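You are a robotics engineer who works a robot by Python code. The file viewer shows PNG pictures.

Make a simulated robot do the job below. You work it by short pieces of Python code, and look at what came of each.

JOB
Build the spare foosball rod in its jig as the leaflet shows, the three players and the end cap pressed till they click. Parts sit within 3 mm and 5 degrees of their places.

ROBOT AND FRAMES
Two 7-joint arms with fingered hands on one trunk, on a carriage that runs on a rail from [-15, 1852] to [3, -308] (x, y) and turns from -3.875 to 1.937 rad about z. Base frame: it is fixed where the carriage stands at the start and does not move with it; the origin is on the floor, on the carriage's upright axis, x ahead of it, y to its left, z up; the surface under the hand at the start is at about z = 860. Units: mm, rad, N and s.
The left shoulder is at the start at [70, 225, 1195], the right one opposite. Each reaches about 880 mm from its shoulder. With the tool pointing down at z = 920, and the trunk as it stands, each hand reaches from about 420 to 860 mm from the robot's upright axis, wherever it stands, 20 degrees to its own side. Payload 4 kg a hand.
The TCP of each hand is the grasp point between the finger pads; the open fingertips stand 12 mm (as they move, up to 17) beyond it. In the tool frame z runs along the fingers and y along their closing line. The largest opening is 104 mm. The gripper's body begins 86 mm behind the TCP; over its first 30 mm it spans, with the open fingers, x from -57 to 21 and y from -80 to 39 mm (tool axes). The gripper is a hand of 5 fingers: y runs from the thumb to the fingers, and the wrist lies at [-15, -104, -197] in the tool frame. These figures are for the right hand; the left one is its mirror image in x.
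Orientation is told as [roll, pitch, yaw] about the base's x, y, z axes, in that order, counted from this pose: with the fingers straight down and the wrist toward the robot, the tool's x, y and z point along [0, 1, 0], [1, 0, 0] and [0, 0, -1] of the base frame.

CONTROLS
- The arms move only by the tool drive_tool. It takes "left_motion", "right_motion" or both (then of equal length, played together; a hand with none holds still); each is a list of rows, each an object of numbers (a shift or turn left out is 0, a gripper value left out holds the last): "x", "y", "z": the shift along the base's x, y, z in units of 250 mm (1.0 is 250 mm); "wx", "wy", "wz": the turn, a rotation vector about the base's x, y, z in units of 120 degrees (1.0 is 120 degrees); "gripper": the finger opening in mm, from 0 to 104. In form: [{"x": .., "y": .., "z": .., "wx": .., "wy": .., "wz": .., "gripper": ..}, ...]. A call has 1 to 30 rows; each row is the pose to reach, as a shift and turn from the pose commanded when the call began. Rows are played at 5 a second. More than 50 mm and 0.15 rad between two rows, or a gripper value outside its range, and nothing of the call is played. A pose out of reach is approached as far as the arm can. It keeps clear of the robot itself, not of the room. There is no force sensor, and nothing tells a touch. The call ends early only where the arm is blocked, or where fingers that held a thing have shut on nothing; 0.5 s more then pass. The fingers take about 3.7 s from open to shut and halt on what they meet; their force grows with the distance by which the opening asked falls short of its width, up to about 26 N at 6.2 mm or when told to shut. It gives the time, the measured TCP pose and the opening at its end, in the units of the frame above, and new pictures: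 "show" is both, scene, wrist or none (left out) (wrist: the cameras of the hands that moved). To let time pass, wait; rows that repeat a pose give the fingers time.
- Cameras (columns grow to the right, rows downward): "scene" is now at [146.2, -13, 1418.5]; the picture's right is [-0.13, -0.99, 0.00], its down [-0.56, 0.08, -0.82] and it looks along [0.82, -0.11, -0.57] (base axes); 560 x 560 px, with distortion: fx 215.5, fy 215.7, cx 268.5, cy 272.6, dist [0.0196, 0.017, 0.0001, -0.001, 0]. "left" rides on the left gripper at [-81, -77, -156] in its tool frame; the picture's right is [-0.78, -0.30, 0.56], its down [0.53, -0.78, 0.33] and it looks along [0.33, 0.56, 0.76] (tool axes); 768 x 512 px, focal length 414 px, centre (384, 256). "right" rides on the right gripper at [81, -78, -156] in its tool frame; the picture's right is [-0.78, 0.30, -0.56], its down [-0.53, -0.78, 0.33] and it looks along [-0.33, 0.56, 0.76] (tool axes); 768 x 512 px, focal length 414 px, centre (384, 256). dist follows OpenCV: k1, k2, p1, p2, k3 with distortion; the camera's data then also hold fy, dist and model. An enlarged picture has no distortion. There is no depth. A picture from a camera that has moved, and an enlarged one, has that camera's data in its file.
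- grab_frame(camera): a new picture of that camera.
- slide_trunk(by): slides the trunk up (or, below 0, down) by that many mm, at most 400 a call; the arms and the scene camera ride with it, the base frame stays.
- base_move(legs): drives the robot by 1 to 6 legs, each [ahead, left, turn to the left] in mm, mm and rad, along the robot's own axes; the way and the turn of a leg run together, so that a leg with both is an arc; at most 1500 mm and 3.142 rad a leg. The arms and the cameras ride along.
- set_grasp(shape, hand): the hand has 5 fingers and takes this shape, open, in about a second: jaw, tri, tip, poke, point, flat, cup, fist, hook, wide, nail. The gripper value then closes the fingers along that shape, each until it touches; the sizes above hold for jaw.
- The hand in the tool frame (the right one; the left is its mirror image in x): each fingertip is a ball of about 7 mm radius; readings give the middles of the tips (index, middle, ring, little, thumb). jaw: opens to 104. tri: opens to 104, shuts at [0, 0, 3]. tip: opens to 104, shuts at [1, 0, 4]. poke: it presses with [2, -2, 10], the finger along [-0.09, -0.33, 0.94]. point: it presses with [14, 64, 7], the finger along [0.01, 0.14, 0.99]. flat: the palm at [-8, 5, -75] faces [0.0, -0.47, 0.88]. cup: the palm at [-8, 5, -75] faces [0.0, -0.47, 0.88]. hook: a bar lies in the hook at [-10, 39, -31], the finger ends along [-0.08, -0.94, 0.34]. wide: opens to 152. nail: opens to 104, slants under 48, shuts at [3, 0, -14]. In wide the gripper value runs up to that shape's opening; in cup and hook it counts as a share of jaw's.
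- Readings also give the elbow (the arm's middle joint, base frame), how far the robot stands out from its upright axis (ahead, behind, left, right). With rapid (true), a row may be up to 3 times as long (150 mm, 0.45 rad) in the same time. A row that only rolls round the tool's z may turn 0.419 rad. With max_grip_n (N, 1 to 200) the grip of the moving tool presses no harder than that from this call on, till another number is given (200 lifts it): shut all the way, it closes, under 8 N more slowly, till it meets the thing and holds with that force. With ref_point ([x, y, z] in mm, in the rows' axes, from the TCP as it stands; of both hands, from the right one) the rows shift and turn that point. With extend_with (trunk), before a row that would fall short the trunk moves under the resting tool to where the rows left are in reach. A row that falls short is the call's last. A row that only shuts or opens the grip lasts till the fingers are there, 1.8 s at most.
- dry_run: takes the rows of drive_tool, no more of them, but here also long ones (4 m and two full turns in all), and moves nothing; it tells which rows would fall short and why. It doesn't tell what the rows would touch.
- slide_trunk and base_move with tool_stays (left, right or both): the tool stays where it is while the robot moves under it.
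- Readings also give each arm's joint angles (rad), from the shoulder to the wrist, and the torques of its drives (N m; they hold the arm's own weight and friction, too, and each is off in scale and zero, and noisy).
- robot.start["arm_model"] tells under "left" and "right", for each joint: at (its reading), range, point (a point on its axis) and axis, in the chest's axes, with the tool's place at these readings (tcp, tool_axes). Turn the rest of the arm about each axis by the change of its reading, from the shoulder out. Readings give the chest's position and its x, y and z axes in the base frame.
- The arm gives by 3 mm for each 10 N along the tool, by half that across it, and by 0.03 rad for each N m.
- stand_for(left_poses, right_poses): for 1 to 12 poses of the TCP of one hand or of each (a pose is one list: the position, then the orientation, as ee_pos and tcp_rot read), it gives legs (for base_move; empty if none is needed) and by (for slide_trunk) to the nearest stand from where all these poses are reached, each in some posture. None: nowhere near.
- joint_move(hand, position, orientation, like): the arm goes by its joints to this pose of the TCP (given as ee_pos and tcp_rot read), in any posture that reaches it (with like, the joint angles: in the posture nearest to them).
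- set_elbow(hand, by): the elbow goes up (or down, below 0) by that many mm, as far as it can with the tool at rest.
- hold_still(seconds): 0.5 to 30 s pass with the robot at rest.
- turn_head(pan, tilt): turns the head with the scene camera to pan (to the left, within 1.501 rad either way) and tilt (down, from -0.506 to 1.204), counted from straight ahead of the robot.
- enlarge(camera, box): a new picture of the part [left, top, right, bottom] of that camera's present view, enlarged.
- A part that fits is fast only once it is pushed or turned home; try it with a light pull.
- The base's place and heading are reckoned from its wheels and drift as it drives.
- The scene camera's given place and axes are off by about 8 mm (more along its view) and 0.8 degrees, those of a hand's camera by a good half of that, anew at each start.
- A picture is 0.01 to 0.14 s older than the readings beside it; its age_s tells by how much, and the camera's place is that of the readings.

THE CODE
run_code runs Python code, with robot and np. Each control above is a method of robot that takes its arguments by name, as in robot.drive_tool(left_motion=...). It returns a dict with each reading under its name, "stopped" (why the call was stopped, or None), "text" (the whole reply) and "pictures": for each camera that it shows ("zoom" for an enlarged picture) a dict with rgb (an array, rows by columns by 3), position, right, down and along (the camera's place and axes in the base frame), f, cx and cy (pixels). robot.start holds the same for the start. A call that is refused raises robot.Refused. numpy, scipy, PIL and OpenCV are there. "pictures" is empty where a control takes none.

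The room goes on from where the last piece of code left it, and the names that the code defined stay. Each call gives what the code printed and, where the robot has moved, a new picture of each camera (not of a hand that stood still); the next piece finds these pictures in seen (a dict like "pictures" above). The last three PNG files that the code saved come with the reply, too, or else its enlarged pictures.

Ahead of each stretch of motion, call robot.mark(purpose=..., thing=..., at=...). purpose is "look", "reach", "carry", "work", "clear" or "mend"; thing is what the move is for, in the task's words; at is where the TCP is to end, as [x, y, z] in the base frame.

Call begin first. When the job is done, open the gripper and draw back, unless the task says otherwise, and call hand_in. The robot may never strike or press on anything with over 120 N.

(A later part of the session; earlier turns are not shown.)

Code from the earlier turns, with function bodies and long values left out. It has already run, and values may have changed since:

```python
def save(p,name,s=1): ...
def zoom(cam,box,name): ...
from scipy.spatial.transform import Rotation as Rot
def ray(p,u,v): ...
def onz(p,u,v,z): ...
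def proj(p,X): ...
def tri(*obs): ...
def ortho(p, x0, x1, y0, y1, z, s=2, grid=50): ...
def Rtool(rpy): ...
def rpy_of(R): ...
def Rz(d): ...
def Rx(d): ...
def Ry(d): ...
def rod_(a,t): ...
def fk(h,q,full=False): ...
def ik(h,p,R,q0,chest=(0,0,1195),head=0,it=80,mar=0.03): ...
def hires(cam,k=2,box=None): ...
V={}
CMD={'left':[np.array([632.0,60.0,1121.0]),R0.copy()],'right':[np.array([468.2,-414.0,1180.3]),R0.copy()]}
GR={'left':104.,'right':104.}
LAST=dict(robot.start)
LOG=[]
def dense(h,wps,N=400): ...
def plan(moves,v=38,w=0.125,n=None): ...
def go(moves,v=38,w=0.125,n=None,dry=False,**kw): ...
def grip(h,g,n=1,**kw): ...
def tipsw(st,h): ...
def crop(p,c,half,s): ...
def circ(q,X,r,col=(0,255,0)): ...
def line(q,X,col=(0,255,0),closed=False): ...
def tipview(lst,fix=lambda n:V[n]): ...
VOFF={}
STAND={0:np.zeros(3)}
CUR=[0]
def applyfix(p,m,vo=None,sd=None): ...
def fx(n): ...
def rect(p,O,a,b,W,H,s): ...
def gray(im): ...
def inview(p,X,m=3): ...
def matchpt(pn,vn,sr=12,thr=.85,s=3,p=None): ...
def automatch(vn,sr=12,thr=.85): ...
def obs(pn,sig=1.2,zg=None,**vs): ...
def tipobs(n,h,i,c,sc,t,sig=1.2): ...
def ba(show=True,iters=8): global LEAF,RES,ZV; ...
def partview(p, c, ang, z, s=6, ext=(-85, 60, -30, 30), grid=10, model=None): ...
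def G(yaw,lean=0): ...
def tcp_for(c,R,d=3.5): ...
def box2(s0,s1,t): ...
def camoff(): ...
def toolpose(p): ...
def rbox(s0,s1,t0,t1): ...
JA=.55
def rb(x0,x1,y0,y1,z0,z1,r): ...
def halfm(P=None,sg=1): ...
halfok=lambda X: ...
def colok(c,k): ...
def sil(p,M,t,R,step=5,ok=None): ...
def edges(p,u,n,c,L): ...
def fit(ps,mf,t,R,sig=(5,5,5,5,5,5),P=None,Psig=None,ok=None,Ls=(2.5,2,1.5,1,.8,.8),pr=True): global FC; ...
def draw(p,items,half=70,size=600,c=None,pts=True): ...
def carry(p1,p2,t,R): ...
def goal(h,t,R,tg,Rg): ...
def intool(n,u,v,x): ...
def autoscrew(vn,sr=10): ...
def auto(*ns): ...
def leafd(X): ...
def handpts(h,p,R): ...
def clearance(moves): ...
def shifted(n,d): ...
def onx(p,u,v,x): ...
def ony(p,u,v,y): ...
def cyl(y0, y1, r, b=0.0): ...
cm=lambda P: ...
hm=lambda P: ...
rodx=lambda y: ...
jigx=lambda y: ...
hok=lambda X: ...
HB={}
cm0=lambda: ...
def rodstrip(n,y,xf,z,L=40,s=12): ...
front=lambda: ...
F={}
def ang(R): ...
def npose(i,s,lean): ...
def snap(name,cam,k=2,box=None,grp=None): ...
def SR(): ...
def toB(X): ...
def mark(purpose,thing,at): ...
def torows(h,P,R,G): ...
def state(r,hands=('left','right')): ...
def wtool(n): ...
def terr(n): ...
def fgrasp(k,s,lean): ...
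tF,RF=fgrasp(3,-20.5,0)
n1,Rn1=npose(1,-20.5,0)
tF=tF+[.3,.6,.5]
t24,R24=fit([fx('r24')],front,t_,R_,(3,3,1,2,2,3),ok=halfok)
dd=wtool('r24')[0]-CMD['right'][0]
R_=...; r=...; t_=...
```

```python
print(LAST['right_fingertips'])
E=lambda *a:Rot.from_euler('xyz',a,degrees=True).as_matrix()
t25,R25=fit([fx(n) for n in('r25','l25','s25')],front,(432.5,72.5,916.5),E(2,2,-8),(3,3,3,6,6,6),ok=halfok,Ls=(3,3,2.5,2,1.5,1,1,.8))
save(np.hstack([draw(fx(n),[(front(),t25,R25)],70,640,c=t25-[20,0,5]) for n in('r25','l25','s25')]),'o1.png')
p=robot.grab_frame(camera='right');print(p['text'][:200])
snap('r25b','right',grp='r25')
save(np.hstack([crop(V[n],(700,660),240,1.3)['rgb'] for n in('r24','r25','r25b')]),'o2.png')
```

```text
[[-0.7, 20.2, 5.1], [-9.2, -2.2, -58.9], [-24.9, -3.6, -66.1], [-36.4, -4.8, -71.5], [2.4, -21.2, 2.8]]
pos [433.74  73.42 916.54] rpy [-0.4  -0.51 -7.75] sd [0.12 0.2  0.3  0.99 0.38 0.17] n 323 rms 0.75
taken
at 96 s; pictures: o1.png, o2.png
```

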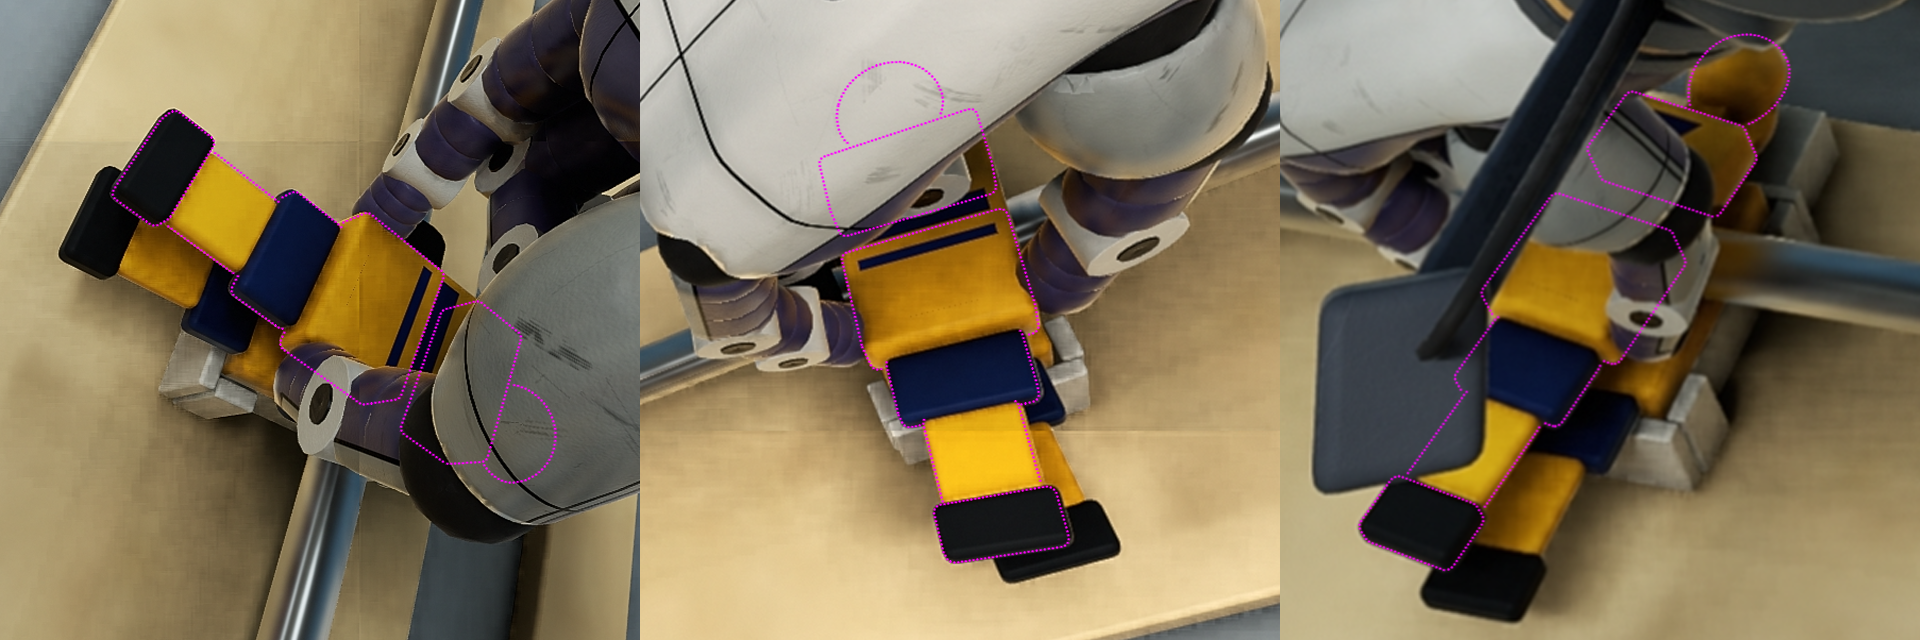

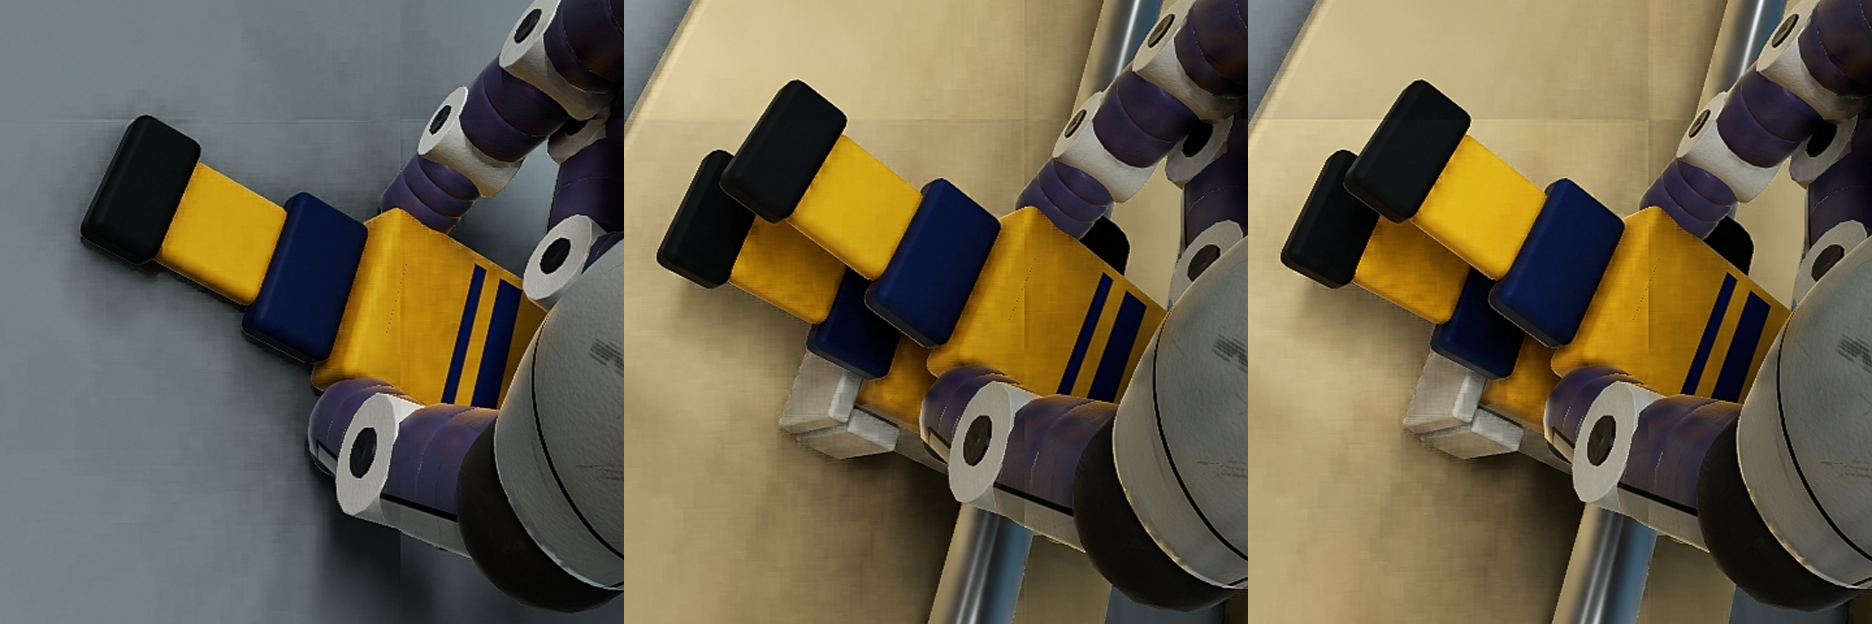

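```python
HB[1]=fit([fx(n) for n in('s22','l22','s21','l20')],halfm,*HB[1],(2,2,2,.1,.1,3),ok=halfok)
tg,Rg=goal('right',t25,R25,HB[1][0]+[0,0,7],Rz(ang(HB[1][1])))
r=go({'right':[(tg+[0,0,3],Rg),(tg,Rg)]},v=5,w=.06)
def views(i,box,cams='rls'):
    ns=[]
    for c_,cam in(('r','right'),('l','left'),('s','scene')):
        if c_ in cams: n='%s%d'%(c_,i);ns.append(n);snap(n,cam,*((6,box) if c_=='s' else ()))
    import io,contextlib
    auto(*ns);ba(False);terr(ns[0]);return ns
ns=views(26,[120,340,300,433])
t_,R_=carry(fx('r25'),fx('r26'),t25,R25);t26,R26=fit([fx(n) for n in ns],front,t_,R_,(2,2,2,3,3,3),ok=halfok,Ls=(1.5,1,1,.8))
tb,Rb=fit([fx(n) for n in ns],halfm,*HB[1],(.5,.5,.3,.1,.1,.3),ok=halfok,Ls=(1,.8))
save(np.hstack([draw(fx(n),[(front(),t26,R26),(halfm(),*HB[1])],70,640,c=t26-[20,0,5]) for n in ns]),'o1.png');print(r['right_fingertips'])
```

```text
pos [433.44  75.28 902.91] rpy [0.09 0.12 0.46] sd [0.08 0.05 0.14 0.1  0.08 0.07] n 533 rms 0.6
t 97.2 stopped None chest [2.4, -285.7, 1266.2]
  right [413.1  74.2 920.6] dp [ 0.4 -0.2 -0.2] dr [-0.02  0.03 -0.21] grip 25.3 q [ 1.1  -0.04 -1.4   1.28  1.08 -0.95 -0.09] tq [15.5 -6.   5.9  3.4  0.1  1.2 -0.1]
r26 6 ['scr1']
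l26 1 ['scr2', 'scr1']
s26 0 ['scr3', 'scr4', 'scr1']
r26 tool-cmd [-0.35  0.55 -0.15] [ 0.03  0.16 -0.25]
pos [435.22  76.   908.84] rpy [-0.98  0.2   3.41] sd [0.12 0.22 0.34 1.16 0.39 0.19] n 244 rms 0.74
pos [433.35  75.44 902.83] rpy [0.1  0.1  0.52] sd [0.09 0.16 0.22 0.1  0.1  0.16] n 176 rms 0.71
[[0.2, 19.0, 4.0], [-9.2, -2.2, -58.9], [-24.9, -3.6, -66.1], [-36.4, -4.8, -71.5], [0.7, -21.1, 3.8]]
at 97 s; pictures: scene, right, o1.png
```

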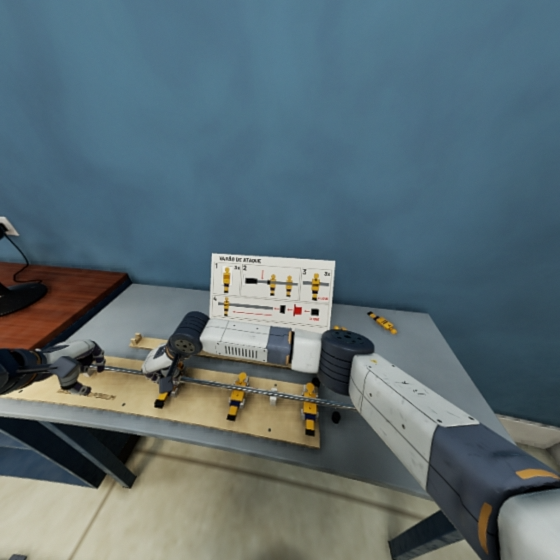

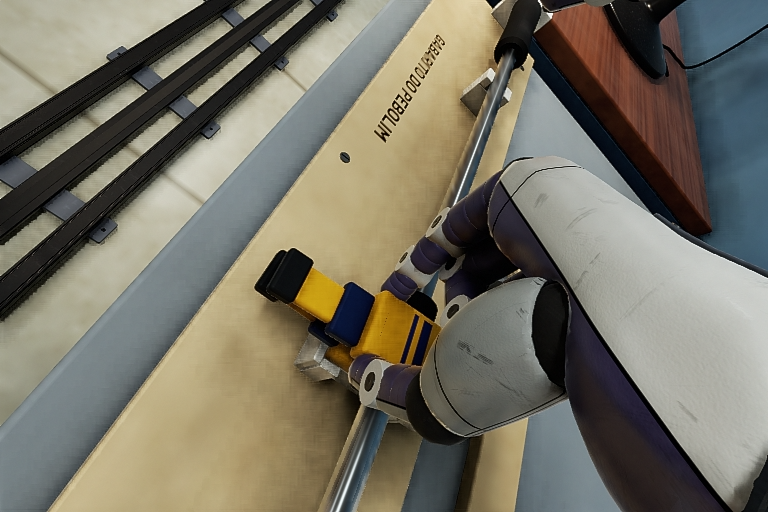

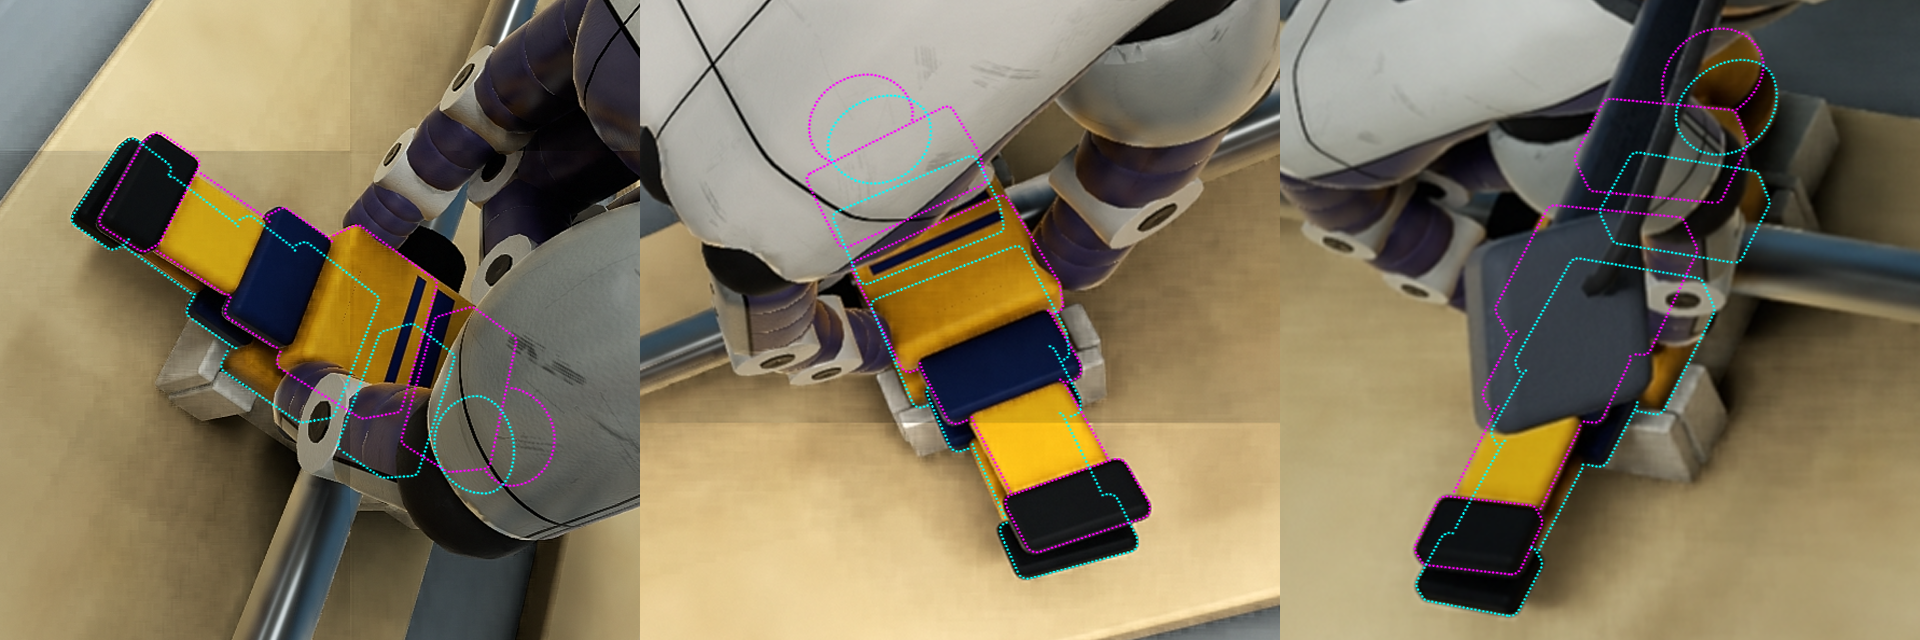

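```python
tg,Rg=goal('right',t26,R26,HB[1][0]+[0,0,3.5],Rz(ang(HB[1][1])))
r=go({'right':[(tg+[0,0,1.5],Rg),(tg,Rg)]},v=4,w=.06)
ns=views(27,[120,340,300,433])
t_,R_=carry(fx('r26'),fx('r27'),t26,R26);t27,R27=fit([fx(n) for n in ns],front,t_,R_,(2,2,2,3,3,3),ok=halfok,Ls=(2,1.5,1,1,.8))
save(np.hstack([draw(fx(n),[(front(),t27,R27),(halfm(),*HB[1])],70,640,c=t27-[20,0,5]) for n in ns]),'o1.png');print(r['right_fingertips'])
```

```text
t 98.3 stopped None chest [2.4, -285.8, 1265.8]
  right [409.2  74.9 917.9] dp [-1.6  0.3 -0.3] dr [-0.3  -0.09  0.27] grip 25.3 q [ 1.14 -0.02 -1.46  1.31  1.06 -0.9   0.03] tq [15.5 -5.7  6.3  2.8  0.   1.2 -0.1]
r27 6 ['scr1']
l27 1 ['scr2', 'scr1']
s27 0 ['scr3', 'scr4', 'scr1']
r27 tool-cmd [-1.27  0.1   0.22] [-0.21 -0.08  0.29]
pos [433.6   76.36 907.21] rpy [ 1.92 -2.11  3.62] sd [0.1  0.18 0.31 1.14 0.36 0.16] n 276 rms 0.67
[[0.2, 19.0, 4.0], [-9.2, -2.2, -58.9], [-24.9, -3.6, -66.1], [-36.4, -4.8, -71.5], [-1.3, -20.9, 3.2]]
at 98 s; pictures: scene, o1.png
```

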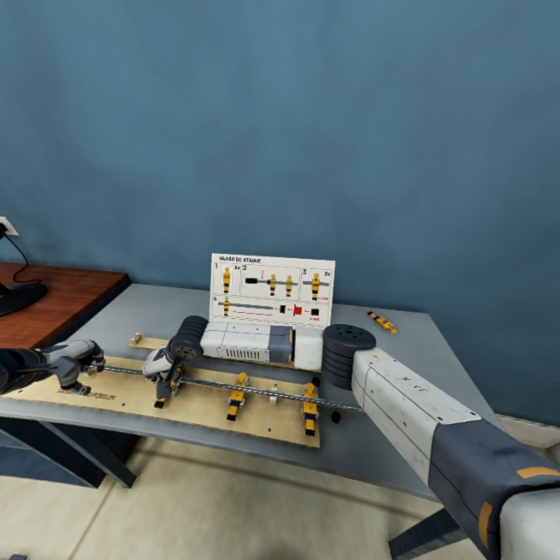

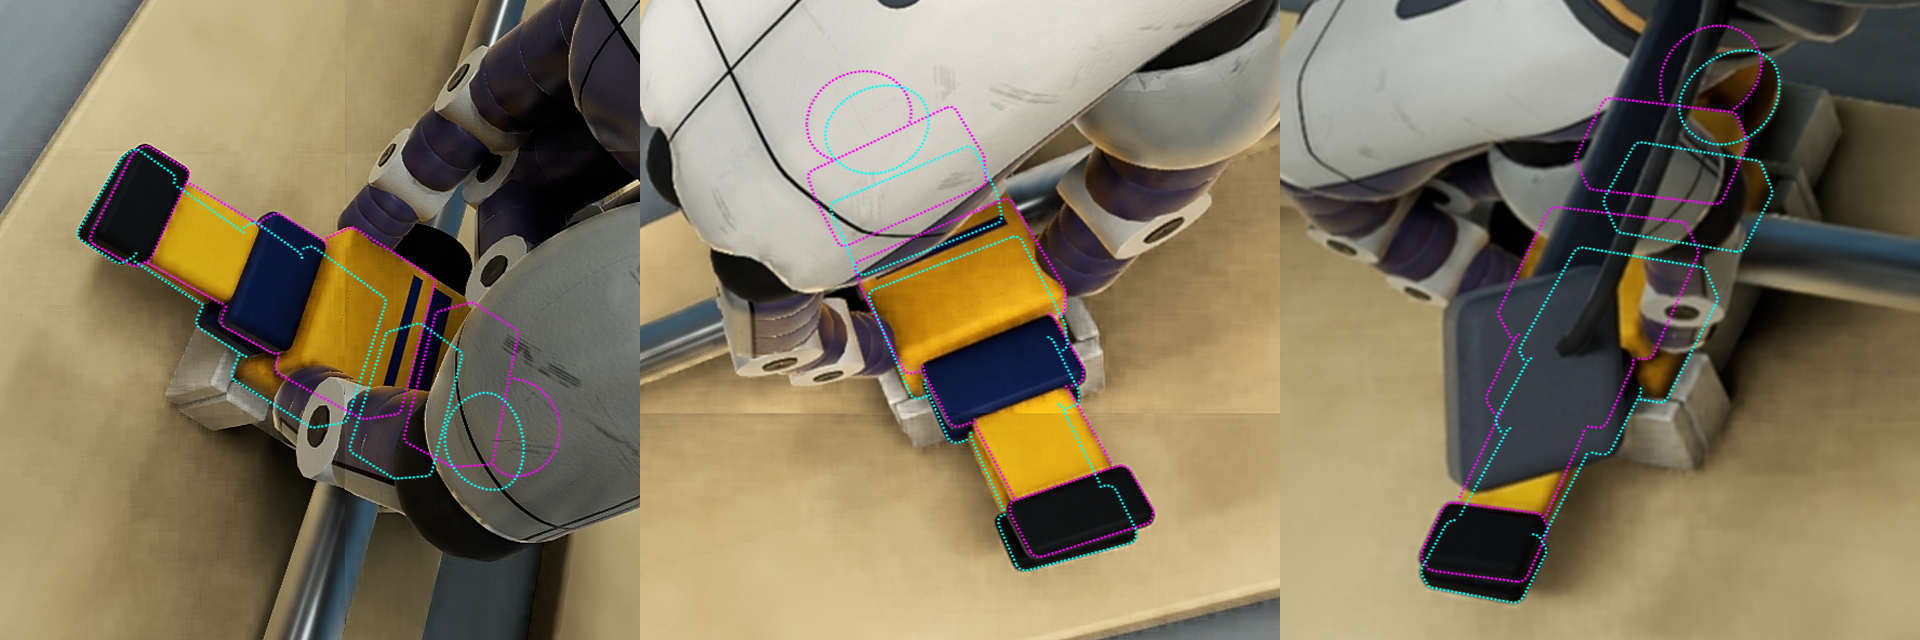

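```python
tg,Rg=goal('right',t27,E(1,-1,3.6),HB[1][0]+[0,0,3.9],Rz(ang(HB[1][1])-.3));print(tg-CMD['right'][0])
r=go({'right':[(tg,Rg)]},v=4,w=.04)
ns=views(28,[120,340,300,433])
t_,R_=carry(fx('r27'),fx('r28'),t27,R27);t28,R28=fit([fx(n) for n in ns],front,t_,R_,(2,2,2,3,3,3),ok=halfok,Ls=(2,1.5,1,1,.8))
save(np.hstack([draw(fx(n),[(front(),t28,R28),(halfm(),*HB[1])],70,640,c=t28-[20,0,5]) for n in ns]),'o1.png');print(r['right_fingertips'])
```

```text
[-0.032  0.492  0.007]
t 99.6 stopped None chest [2.5, -285.2, 1265.5]
  right [410.5  75.4 920.2] dp [-0.4  0.2  2. ] dr [ 0.03 -0.03 -0.04] grip 24.8 q [ 1.16 -0.03 -1.5   1.31  1.04 -0.9   0.13] tq [15.5 -5.5  6.   2.9 -0.1  1.1 -0. ]
r28 5 ['scr1']
l28 1 ['scr2', 'scr1']
s28 0 ['scr3', 'scr4', 'scr1']
r28 tool-cmd [-1.57  0.4  -0.36] [-0.05  0.05 -0.01]
pos [432.75  74.92 906.49] rpy [ 1.   -2.2  -1.53] sd [0.1  0.19 0.32 1.18 0.39 0.2 ] n 308 rms 0.8
[[-0.3, 20.0, 4.5], [-9.2, -2.2, -58.9], [-24.9, -3.6, -66.1], [-36.4, -4.8, -71.5], [-0.7, -21.3, 2.9]]
at 100 s; pictures: scene, right, o1.png
```

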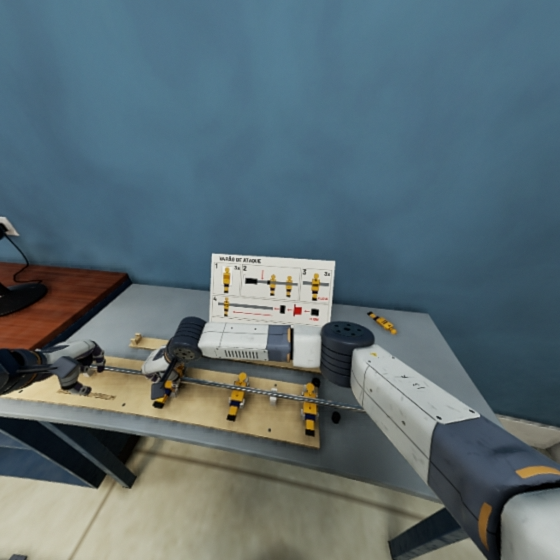

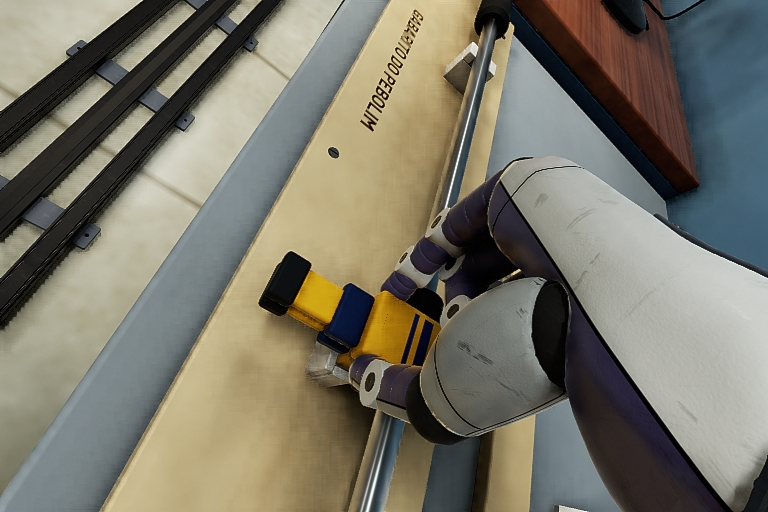

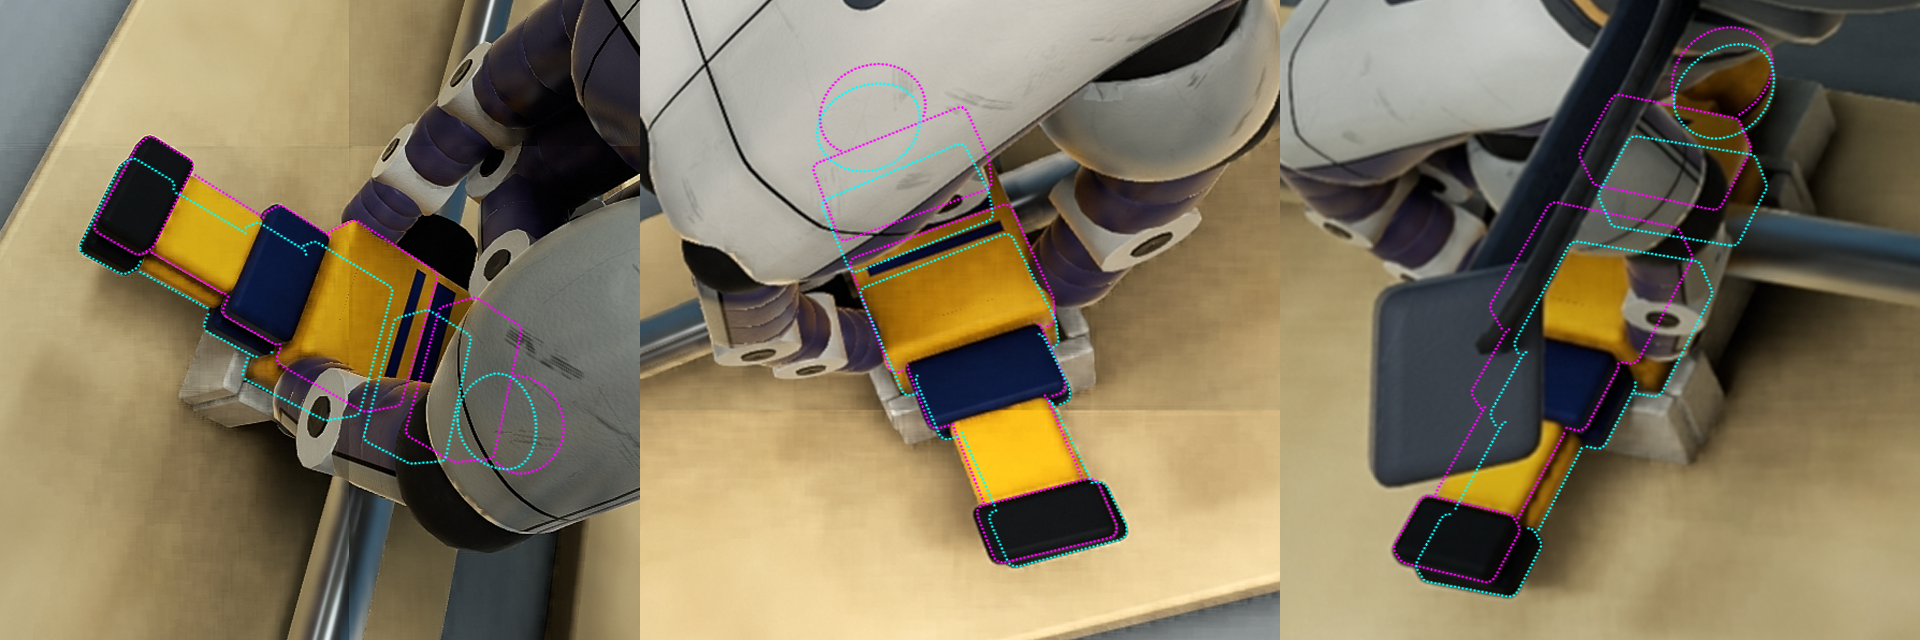

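```python
tg,Rg=goal('right',t28,E(.5,-1.6,-1.2),HB[1][0]+[0,0,0],Rz(ang(HB[1][1])));print(tg-CMD['right'][0])
r=go({'right':[(tg+[0,0,2.5],Rg),(tg,Rg)]},v=2,w=.04)
ns=views(29,[120,340,300,433])
t_,R_=carry(fx('r28'),fx('r29'),t28,R28);t29,R29=fit([fx(n) for n in ns],front,t_,R_,(2,2,2,3,3,3),ok=halfok,Ls=(2,1.5,1,1,.8))
save(np.hstack([draw(fx(n),[(front(),t29,R29),(halfm(),*HB[1])],70,640,c=t29-[20,0,5]) for n in ns]),'o1.png');print(r['right_fingertips'])
save(np.hstack([draw(fx(n),[],70,640,c=t29-[20,0,5]) for n in ns]),'o2.png')
```

```text
[ 1.028 -0.159 -2.961]
t 100.9 stopped None chest [2.4, -285.2, 1265.5]
  right [410.1  75.5 915.9] dp [-1.8  0.6  0.6] dr [0.18 0.21 0.09] grip 24.9 q [ 1.15 -0.04 -1.48  1.27  1.12 -0.89  0.04] tq [15.3 -4.9  5.4  2.7 -0.   0.9 -0. ]
r29 6 ['scr1']
l29 1 ['scr2', 'scr1']
s29 0 ['scr3', 'scr4', 'scr1']
r29 tool-cmd [-1.64  0.52 -0.58] [0.2  0.24 0.15]
pos [433.03  75.04 903.19] rpy [0.97 0.14 0.1 ] sd [0.1  0.18 0.3  1.19 0.32 0.15] n 320 rms 0.77
[[-0.3, 20.0, 4.5], [-9.2, -2.2, -58.9], [-24.9, -3.6, -66.1], [-36.4, -4.8, -71.5], [-0.7, -21.3, 2.9]]
at 101 s; pictures: scene, o1.png, o2.png
```

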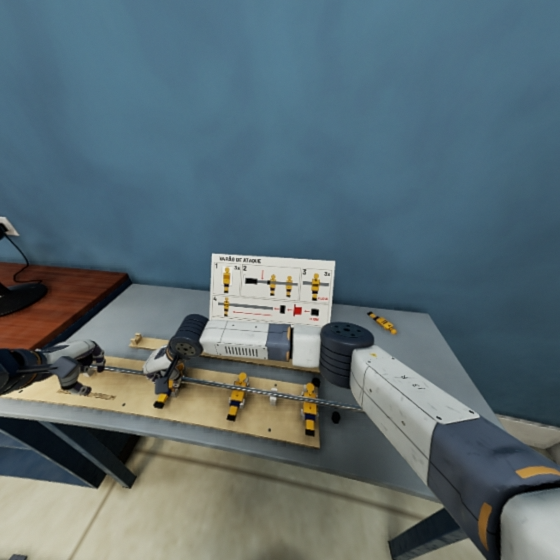

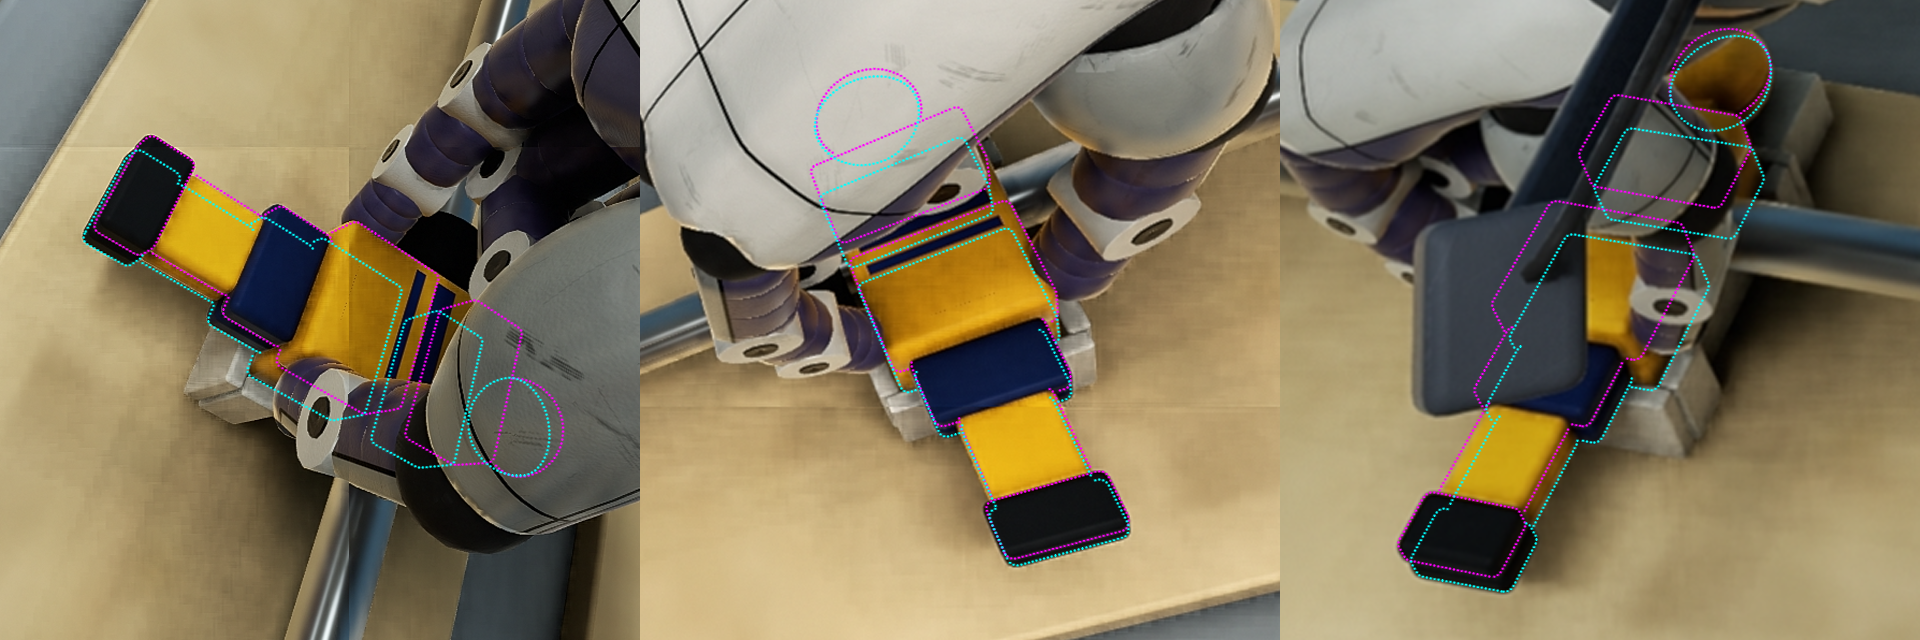

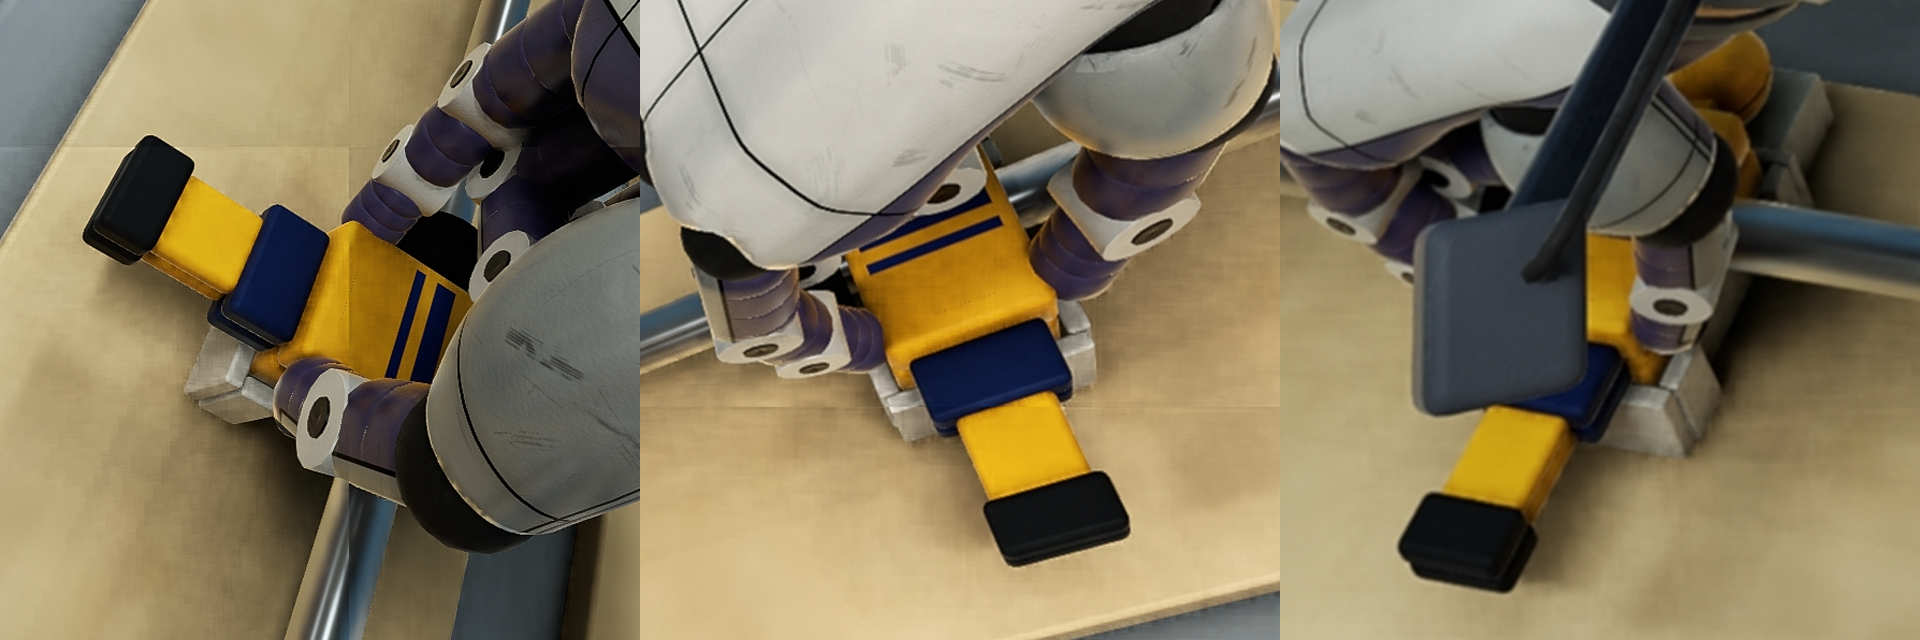

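```python
RV=G(90+JA,0);c=CMD['right'][0];pc=np.r_[HB[1][0][:2]+[-3,.3],927.]
mark('work','first player',pc)
grip('right',38)
r=go({'right':[(c+[0,0,16],RV,38),(pc+[0,0,6],RV,20)]},v=12)
r=grip('right',0);print(r['right_fingertips'])
r=go({'right':[(pc+[0,0,-7],)]},v=4);print(r['right_fingertips'])
ns=views(30,[120,340,300,433])
fit([fx(n) for n in ns],front,t29,R29,(2,2,2,3,3,3),ok=halfok,Ls=(1.5,1,1,.8))
save(np.hstack([draw(fx(n),[],70,640,c=t29-[20,0,5]) for n in ns]),'o2.png')
```

```text
t 102.2 stopped None chest [2.5, -285.1, 1265.5]
  right [411.   73.2 915.3] dp [-0.8 -1.8  0. ] dr [0.18 0.21 0.09] grip 38.8 q [ 1.15 -0.04 -1.48  1.27  1.12 -0.89  0.04] tq [16.2 -6.   6.   2.8 -0.   1.1 -0. ]
t 104.0 stopped None chest [1.8, -285.4, 1264.9]
  right [428.6  75.7 933.4] dp [-1.8  0.1  0.4] dr [-0.23  0.17 -0.07] grip 22.0 q [ 1.22 -0.04 -1.49  1.24  1.2  -0.9   0.  ] tq [16.8 -5.7  6.   2.4 -0.1  1.1 -0. ]
t 105.3 stopped None chest [1.9, -285.4, 1264.9]
  right [428.4  75.7 933.3] dp [-2.   0.1  0.3] dr [-0.23  0.06  0.04] grip 0.2 q [ 1.22 -0.04 -1.49  1.24  1.2  -0.9   0.  ] tq [16.7 -5.   6.2  2.2  0.   1.2 -0.1]
[[4.1, 4.5, 4.0], [-8.7, -4.1, -50.3], [-24.9, -6.2, -57.6], [-35.7, -6.7, -63.9], [0.7, -5.5, 2.8]]
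t 107.0 stopped None chest [0.9, -286.9, 1265.6]
  right [430.2  76.7 928.3] dp [-0.2  1.1  8.3] dr [ 0.4  -0.05 -0.02] grip 0.2 q [ 1.2  -0.04 -1.49  1.23  1.19 -0.88 -0.01] tq [11.5 -2.9  1.5 -0.3 -0.3 -0.8 -0.2]
[[1.4, 1.5, 3.9], [-8.4, -3.5, -58.0], [-25.0, -5.5, -65.5], [-37.1, -5.2, -70.6], [-2.9, -4.6, 1.2]]
r30 6 ['scr1']
l30 1 ['scr2', 'scr1']
s30 0 ['scr3', 'scr4', 'scr1']
r30 tool-cmd [-1.96  1.13  6.94] [ 0.47 -0.04  0.12]
pos [433.29  75.05 902.12] rpy [0.6  0.86 0.8 ] sd [0.09 0.13 0.22 1.01 0.26 0.11] n 328 rms 0.69
at 107 s; pictures: scene, right, o2.png
```

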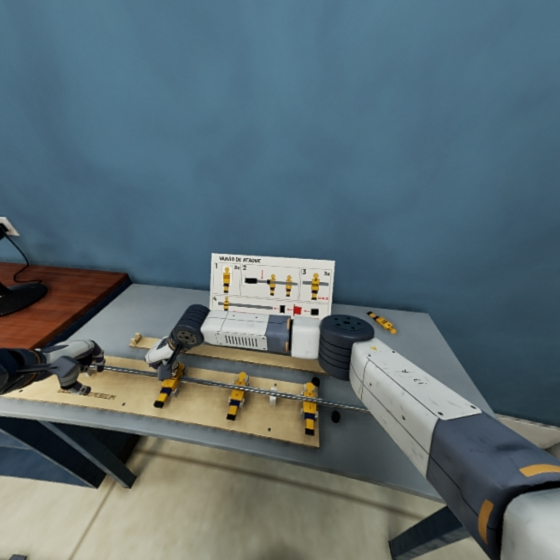

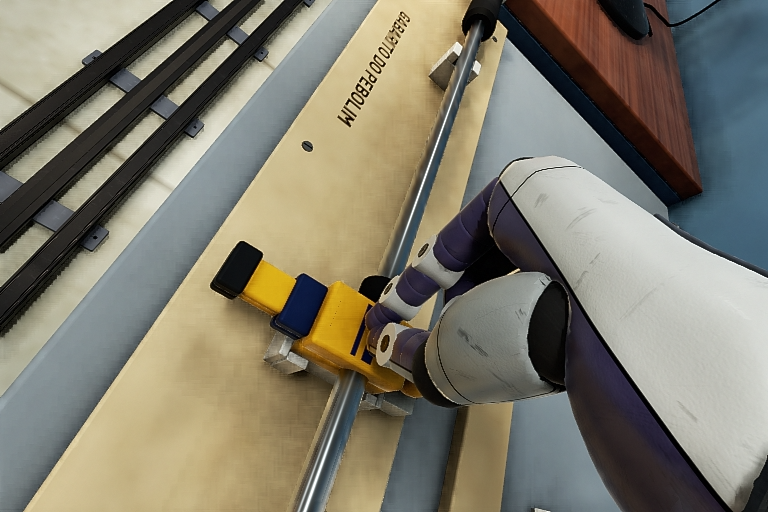

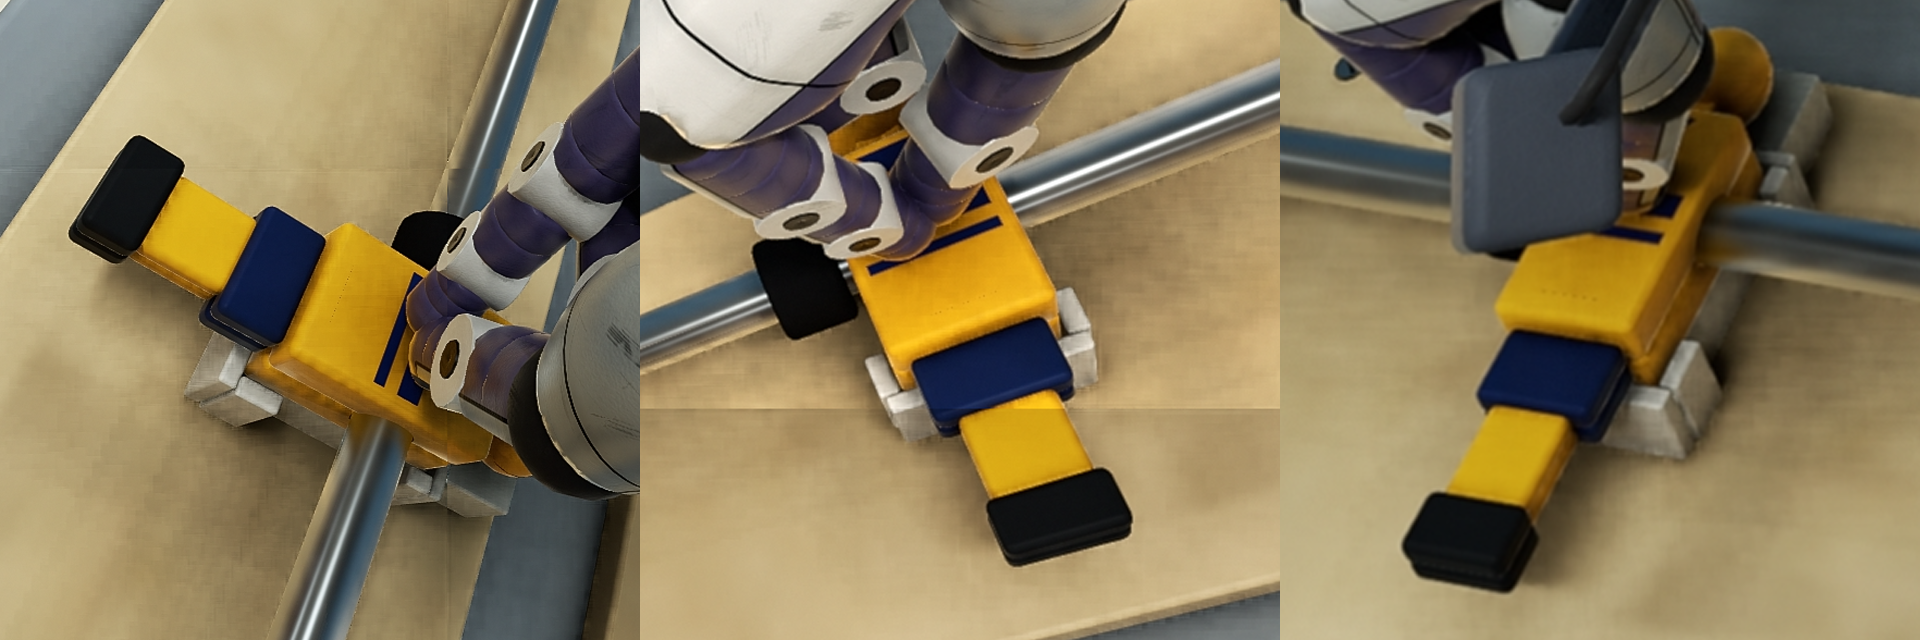

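```python
def force(h,a,b):
    q=np.array(b[h+'_joint angles']);pp,RR_,P,A=fk(h,q,True);J=np.cross(A,pp-P)/1000;dt=np.array(b[h+'_joint torques'])-np.array(a[h+'_joint torques']);w=np.array([1,1,1.5,2,6,6,6])
    return -(np.array(b['chest axes']).T@np.linalg.lstsq(J*w[:,None],dt*w,rcond=None)[0]).round(1)
free=LOG[-2];print(force('right',free,LOG[-1]))
r=go({'right':[(pc+[0,0,-14],)]},v=3);print(r['right_fingertips'],force('right',free,LOG[-1]))
snap('r31','right');snap('l31','left')
r=go({'right':[(pc+[0,0,5],)]},v=10)
ns=views(32,[120,340,300,433])
t32,R32=fit([fx(n) for n in ns],front,t29,R29,(2,2,2,3,3,3),ok=halfok,Ls=(1.5,1,1,.8))
save(np.hstack([draw(fx(n),[],70,640,c=t29-[20,0,5]) for n in('r31','l31','s32')]),'o2.png')
```

```text
[-0.6  3.2 11.4]
t 108.1 stopped None chest [-0.6, -288.8, 1264.7]
  right [430.2  77.  928.2] dp [-0.3  1.4 15.2] dr [ 0.52 -0.28  0.16] grip 0.2 q [ 1.2  -0.04 -1.49  1.22  1.19 -0.88 -0.01] tq [ 7.2 -2.5 -1.6 -1.5 -0.5 -1.2 -0.3]
[[1.8, 2.5, 3.2], [-8.4, -3.5, -58.0], [-24.7, -4.2, -65.3], [-37.1, -5.2, -70.6], [-2.9, -4.6, 1.2]] [-0.7 -0.1 21.2]
t 109.3 stopped None chest [1.5, -286.7, 1264.4]
  right [429.8  74.9 932.6] dp [-0.7 -0.7  0.6] dr [-0.12  0.11 -0.01] grip 0.2 q [ 1.21 -0.03 -1.48  1.24  1.19 -0.9   0.  ] tq [16.7 -5.8  6.1  2.1  0.1  1.1 -0.1]
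r32 6 ['scr1']
l32 1 ['scr2', 'scr1']
s32 0 ['scr3', 'scr4', 'scr1']
r32 tool-cmd [-1.72  0.02 -0.5 ] [ 0.   -0.02  0.05]
pos [433.29  75.35 902.06] rpy [0.87 1.04 0.82] sd [0.08 0.14 0.24 1.14 0.28 0.11] n 332 rms 0.71
at 109 s; pictures: scene, right, o2.png
```

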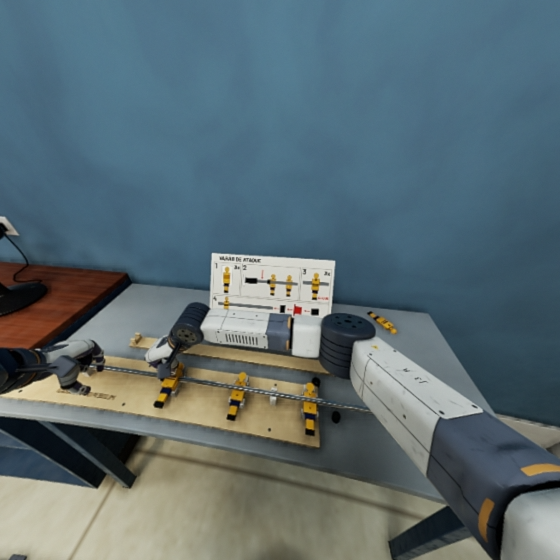

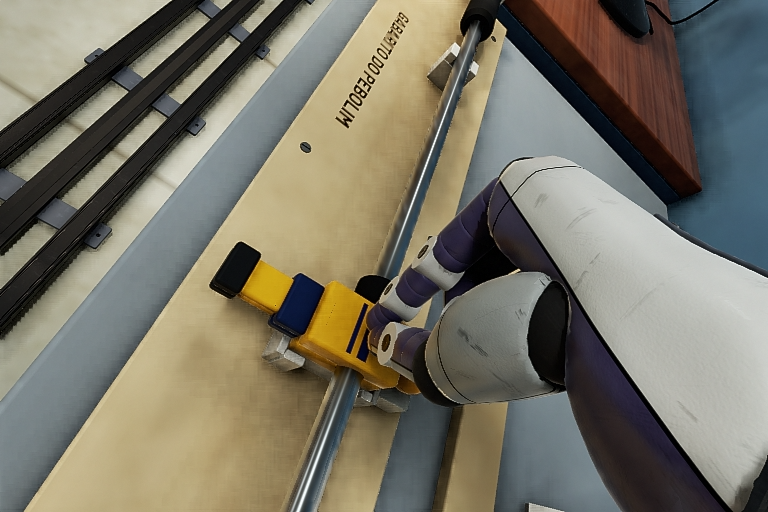

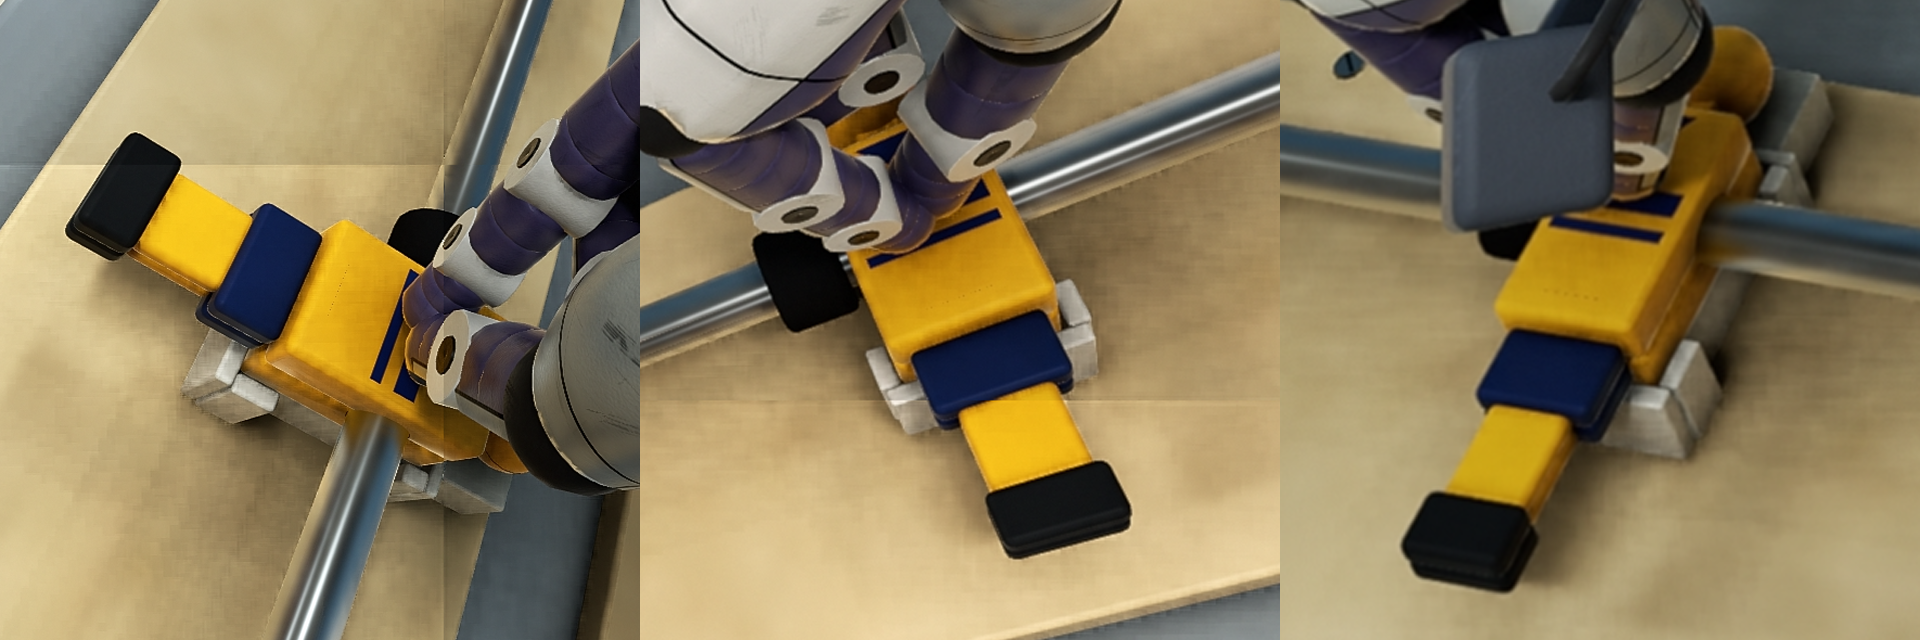

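```python
pg=np.r_[HB[1][0][:2]+[-20,.6],915.5]
r=go({'right':[(pg+[0,0,17],RV,44)]},v=5,n=7)
r=go({'right':[(pg,RV,42)]},v=8)
r=grip('right',0,max_grip_n=12);print(r['right_fingertips'])
snap('r33','right');snap('s33','scene',6,[120,340,300,433]);b0=LOG[-1]
r=go({'right':[(pg+[0,0,3.5],)]},v=2);print(force('right',b0,LOG[-1]))
ns=views(34,[120,340,300,433])
fit([fx(n) for n in ns],front,t32+[0,0,2],R32,(2,2,2,3,5,3),ok=halfok)
save(np.hstack([draw(fx(n),[(halfm(),*HB[1])],70,640,c=t29-[20,0,5]) for n in ns]),'o1.png')
save(np.hstack([draw(fx(n),[],70,640,c=t29-[20,0,5]) for n in('r33','s33','s34')]),'o2.png')
```

```text
t 111.6 stopped None chest [1.8, -286.5, 1264.5]
  right [411.7  76.7 931.9] dp [-1.7  0.8 -0.6] dr [-0.12  0.11 -0.01] grip 43.6 q [ 1.2  -0.04 -1.49  1.29  1.15 -0.91  0.07] tq [16.  -4.4  6.   2.5 -0.1  1.1 -0. ]
t 112.9 stopped None chest [1.8, -286.5, 1264.5]
  right [411.4  76.4 916. ] dp [-2.   0.5  0.5] dr [-0.12  0.11 -0.01] grip 42.4 q [ 1.17 -0.04 -1.5   1.26  1.14 -0.88  0.05] tq [16.  -6.1  5.8  2.7 -0.1  1.3 -0. ]
t 114.5 stopped None chest [1.9, -286.5, 1264.5]
  right [411.4  76.3 915.8] dp [-2.   0.4  0.3] dr [-0.12  0.11 -0.01] grip 27.4 q [ 1.17 -0.04 -1.5   1.26  1.14 -0.88  0.05] tq [16.5 -5.2  6.4  2.8 -0.1  1.3 -0. ]
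[[1.5, 18.1, 4.2], [-7.9, -2.9, -53.5], [-24.8, -7.3, -61.2], [-36.2, -8.0, -67.2], [-0.6, -22.9, 3.8]]
t 115.5 stopped None chest [3.3, -286.5, 1264.5]
  right [413.2  75.5 918.1] dp [-0.2 -0.4 -0.9] dr [-0.12  0.11 -0.01] grip 25.1 q [ 1.18 -0.04 -1.5   1.27  1.14 -0.89  0.05] tq [17.4 -6.5  7.3  3.2  0.3  1.5 -0. ]
[ 1.2  0.7 -2.6]
r34 6 ['scr1']
l34 1 ['scr2', 'scr1']
s34 0 ['scr3', 'scr4', 'scr1']
r34 tool-cmd [-0.55  1.07 -2.36] [-0.05 -0.05  0.14]
pos [434.38  74.84 903.47] rpy [1.5  2.22 0.86] sd [0.1  0.16 0.24 1.14 0.24 0.12] n 292 rms 0.72
at 116 s; pictures: scene, right, o1.png, o2.png
```

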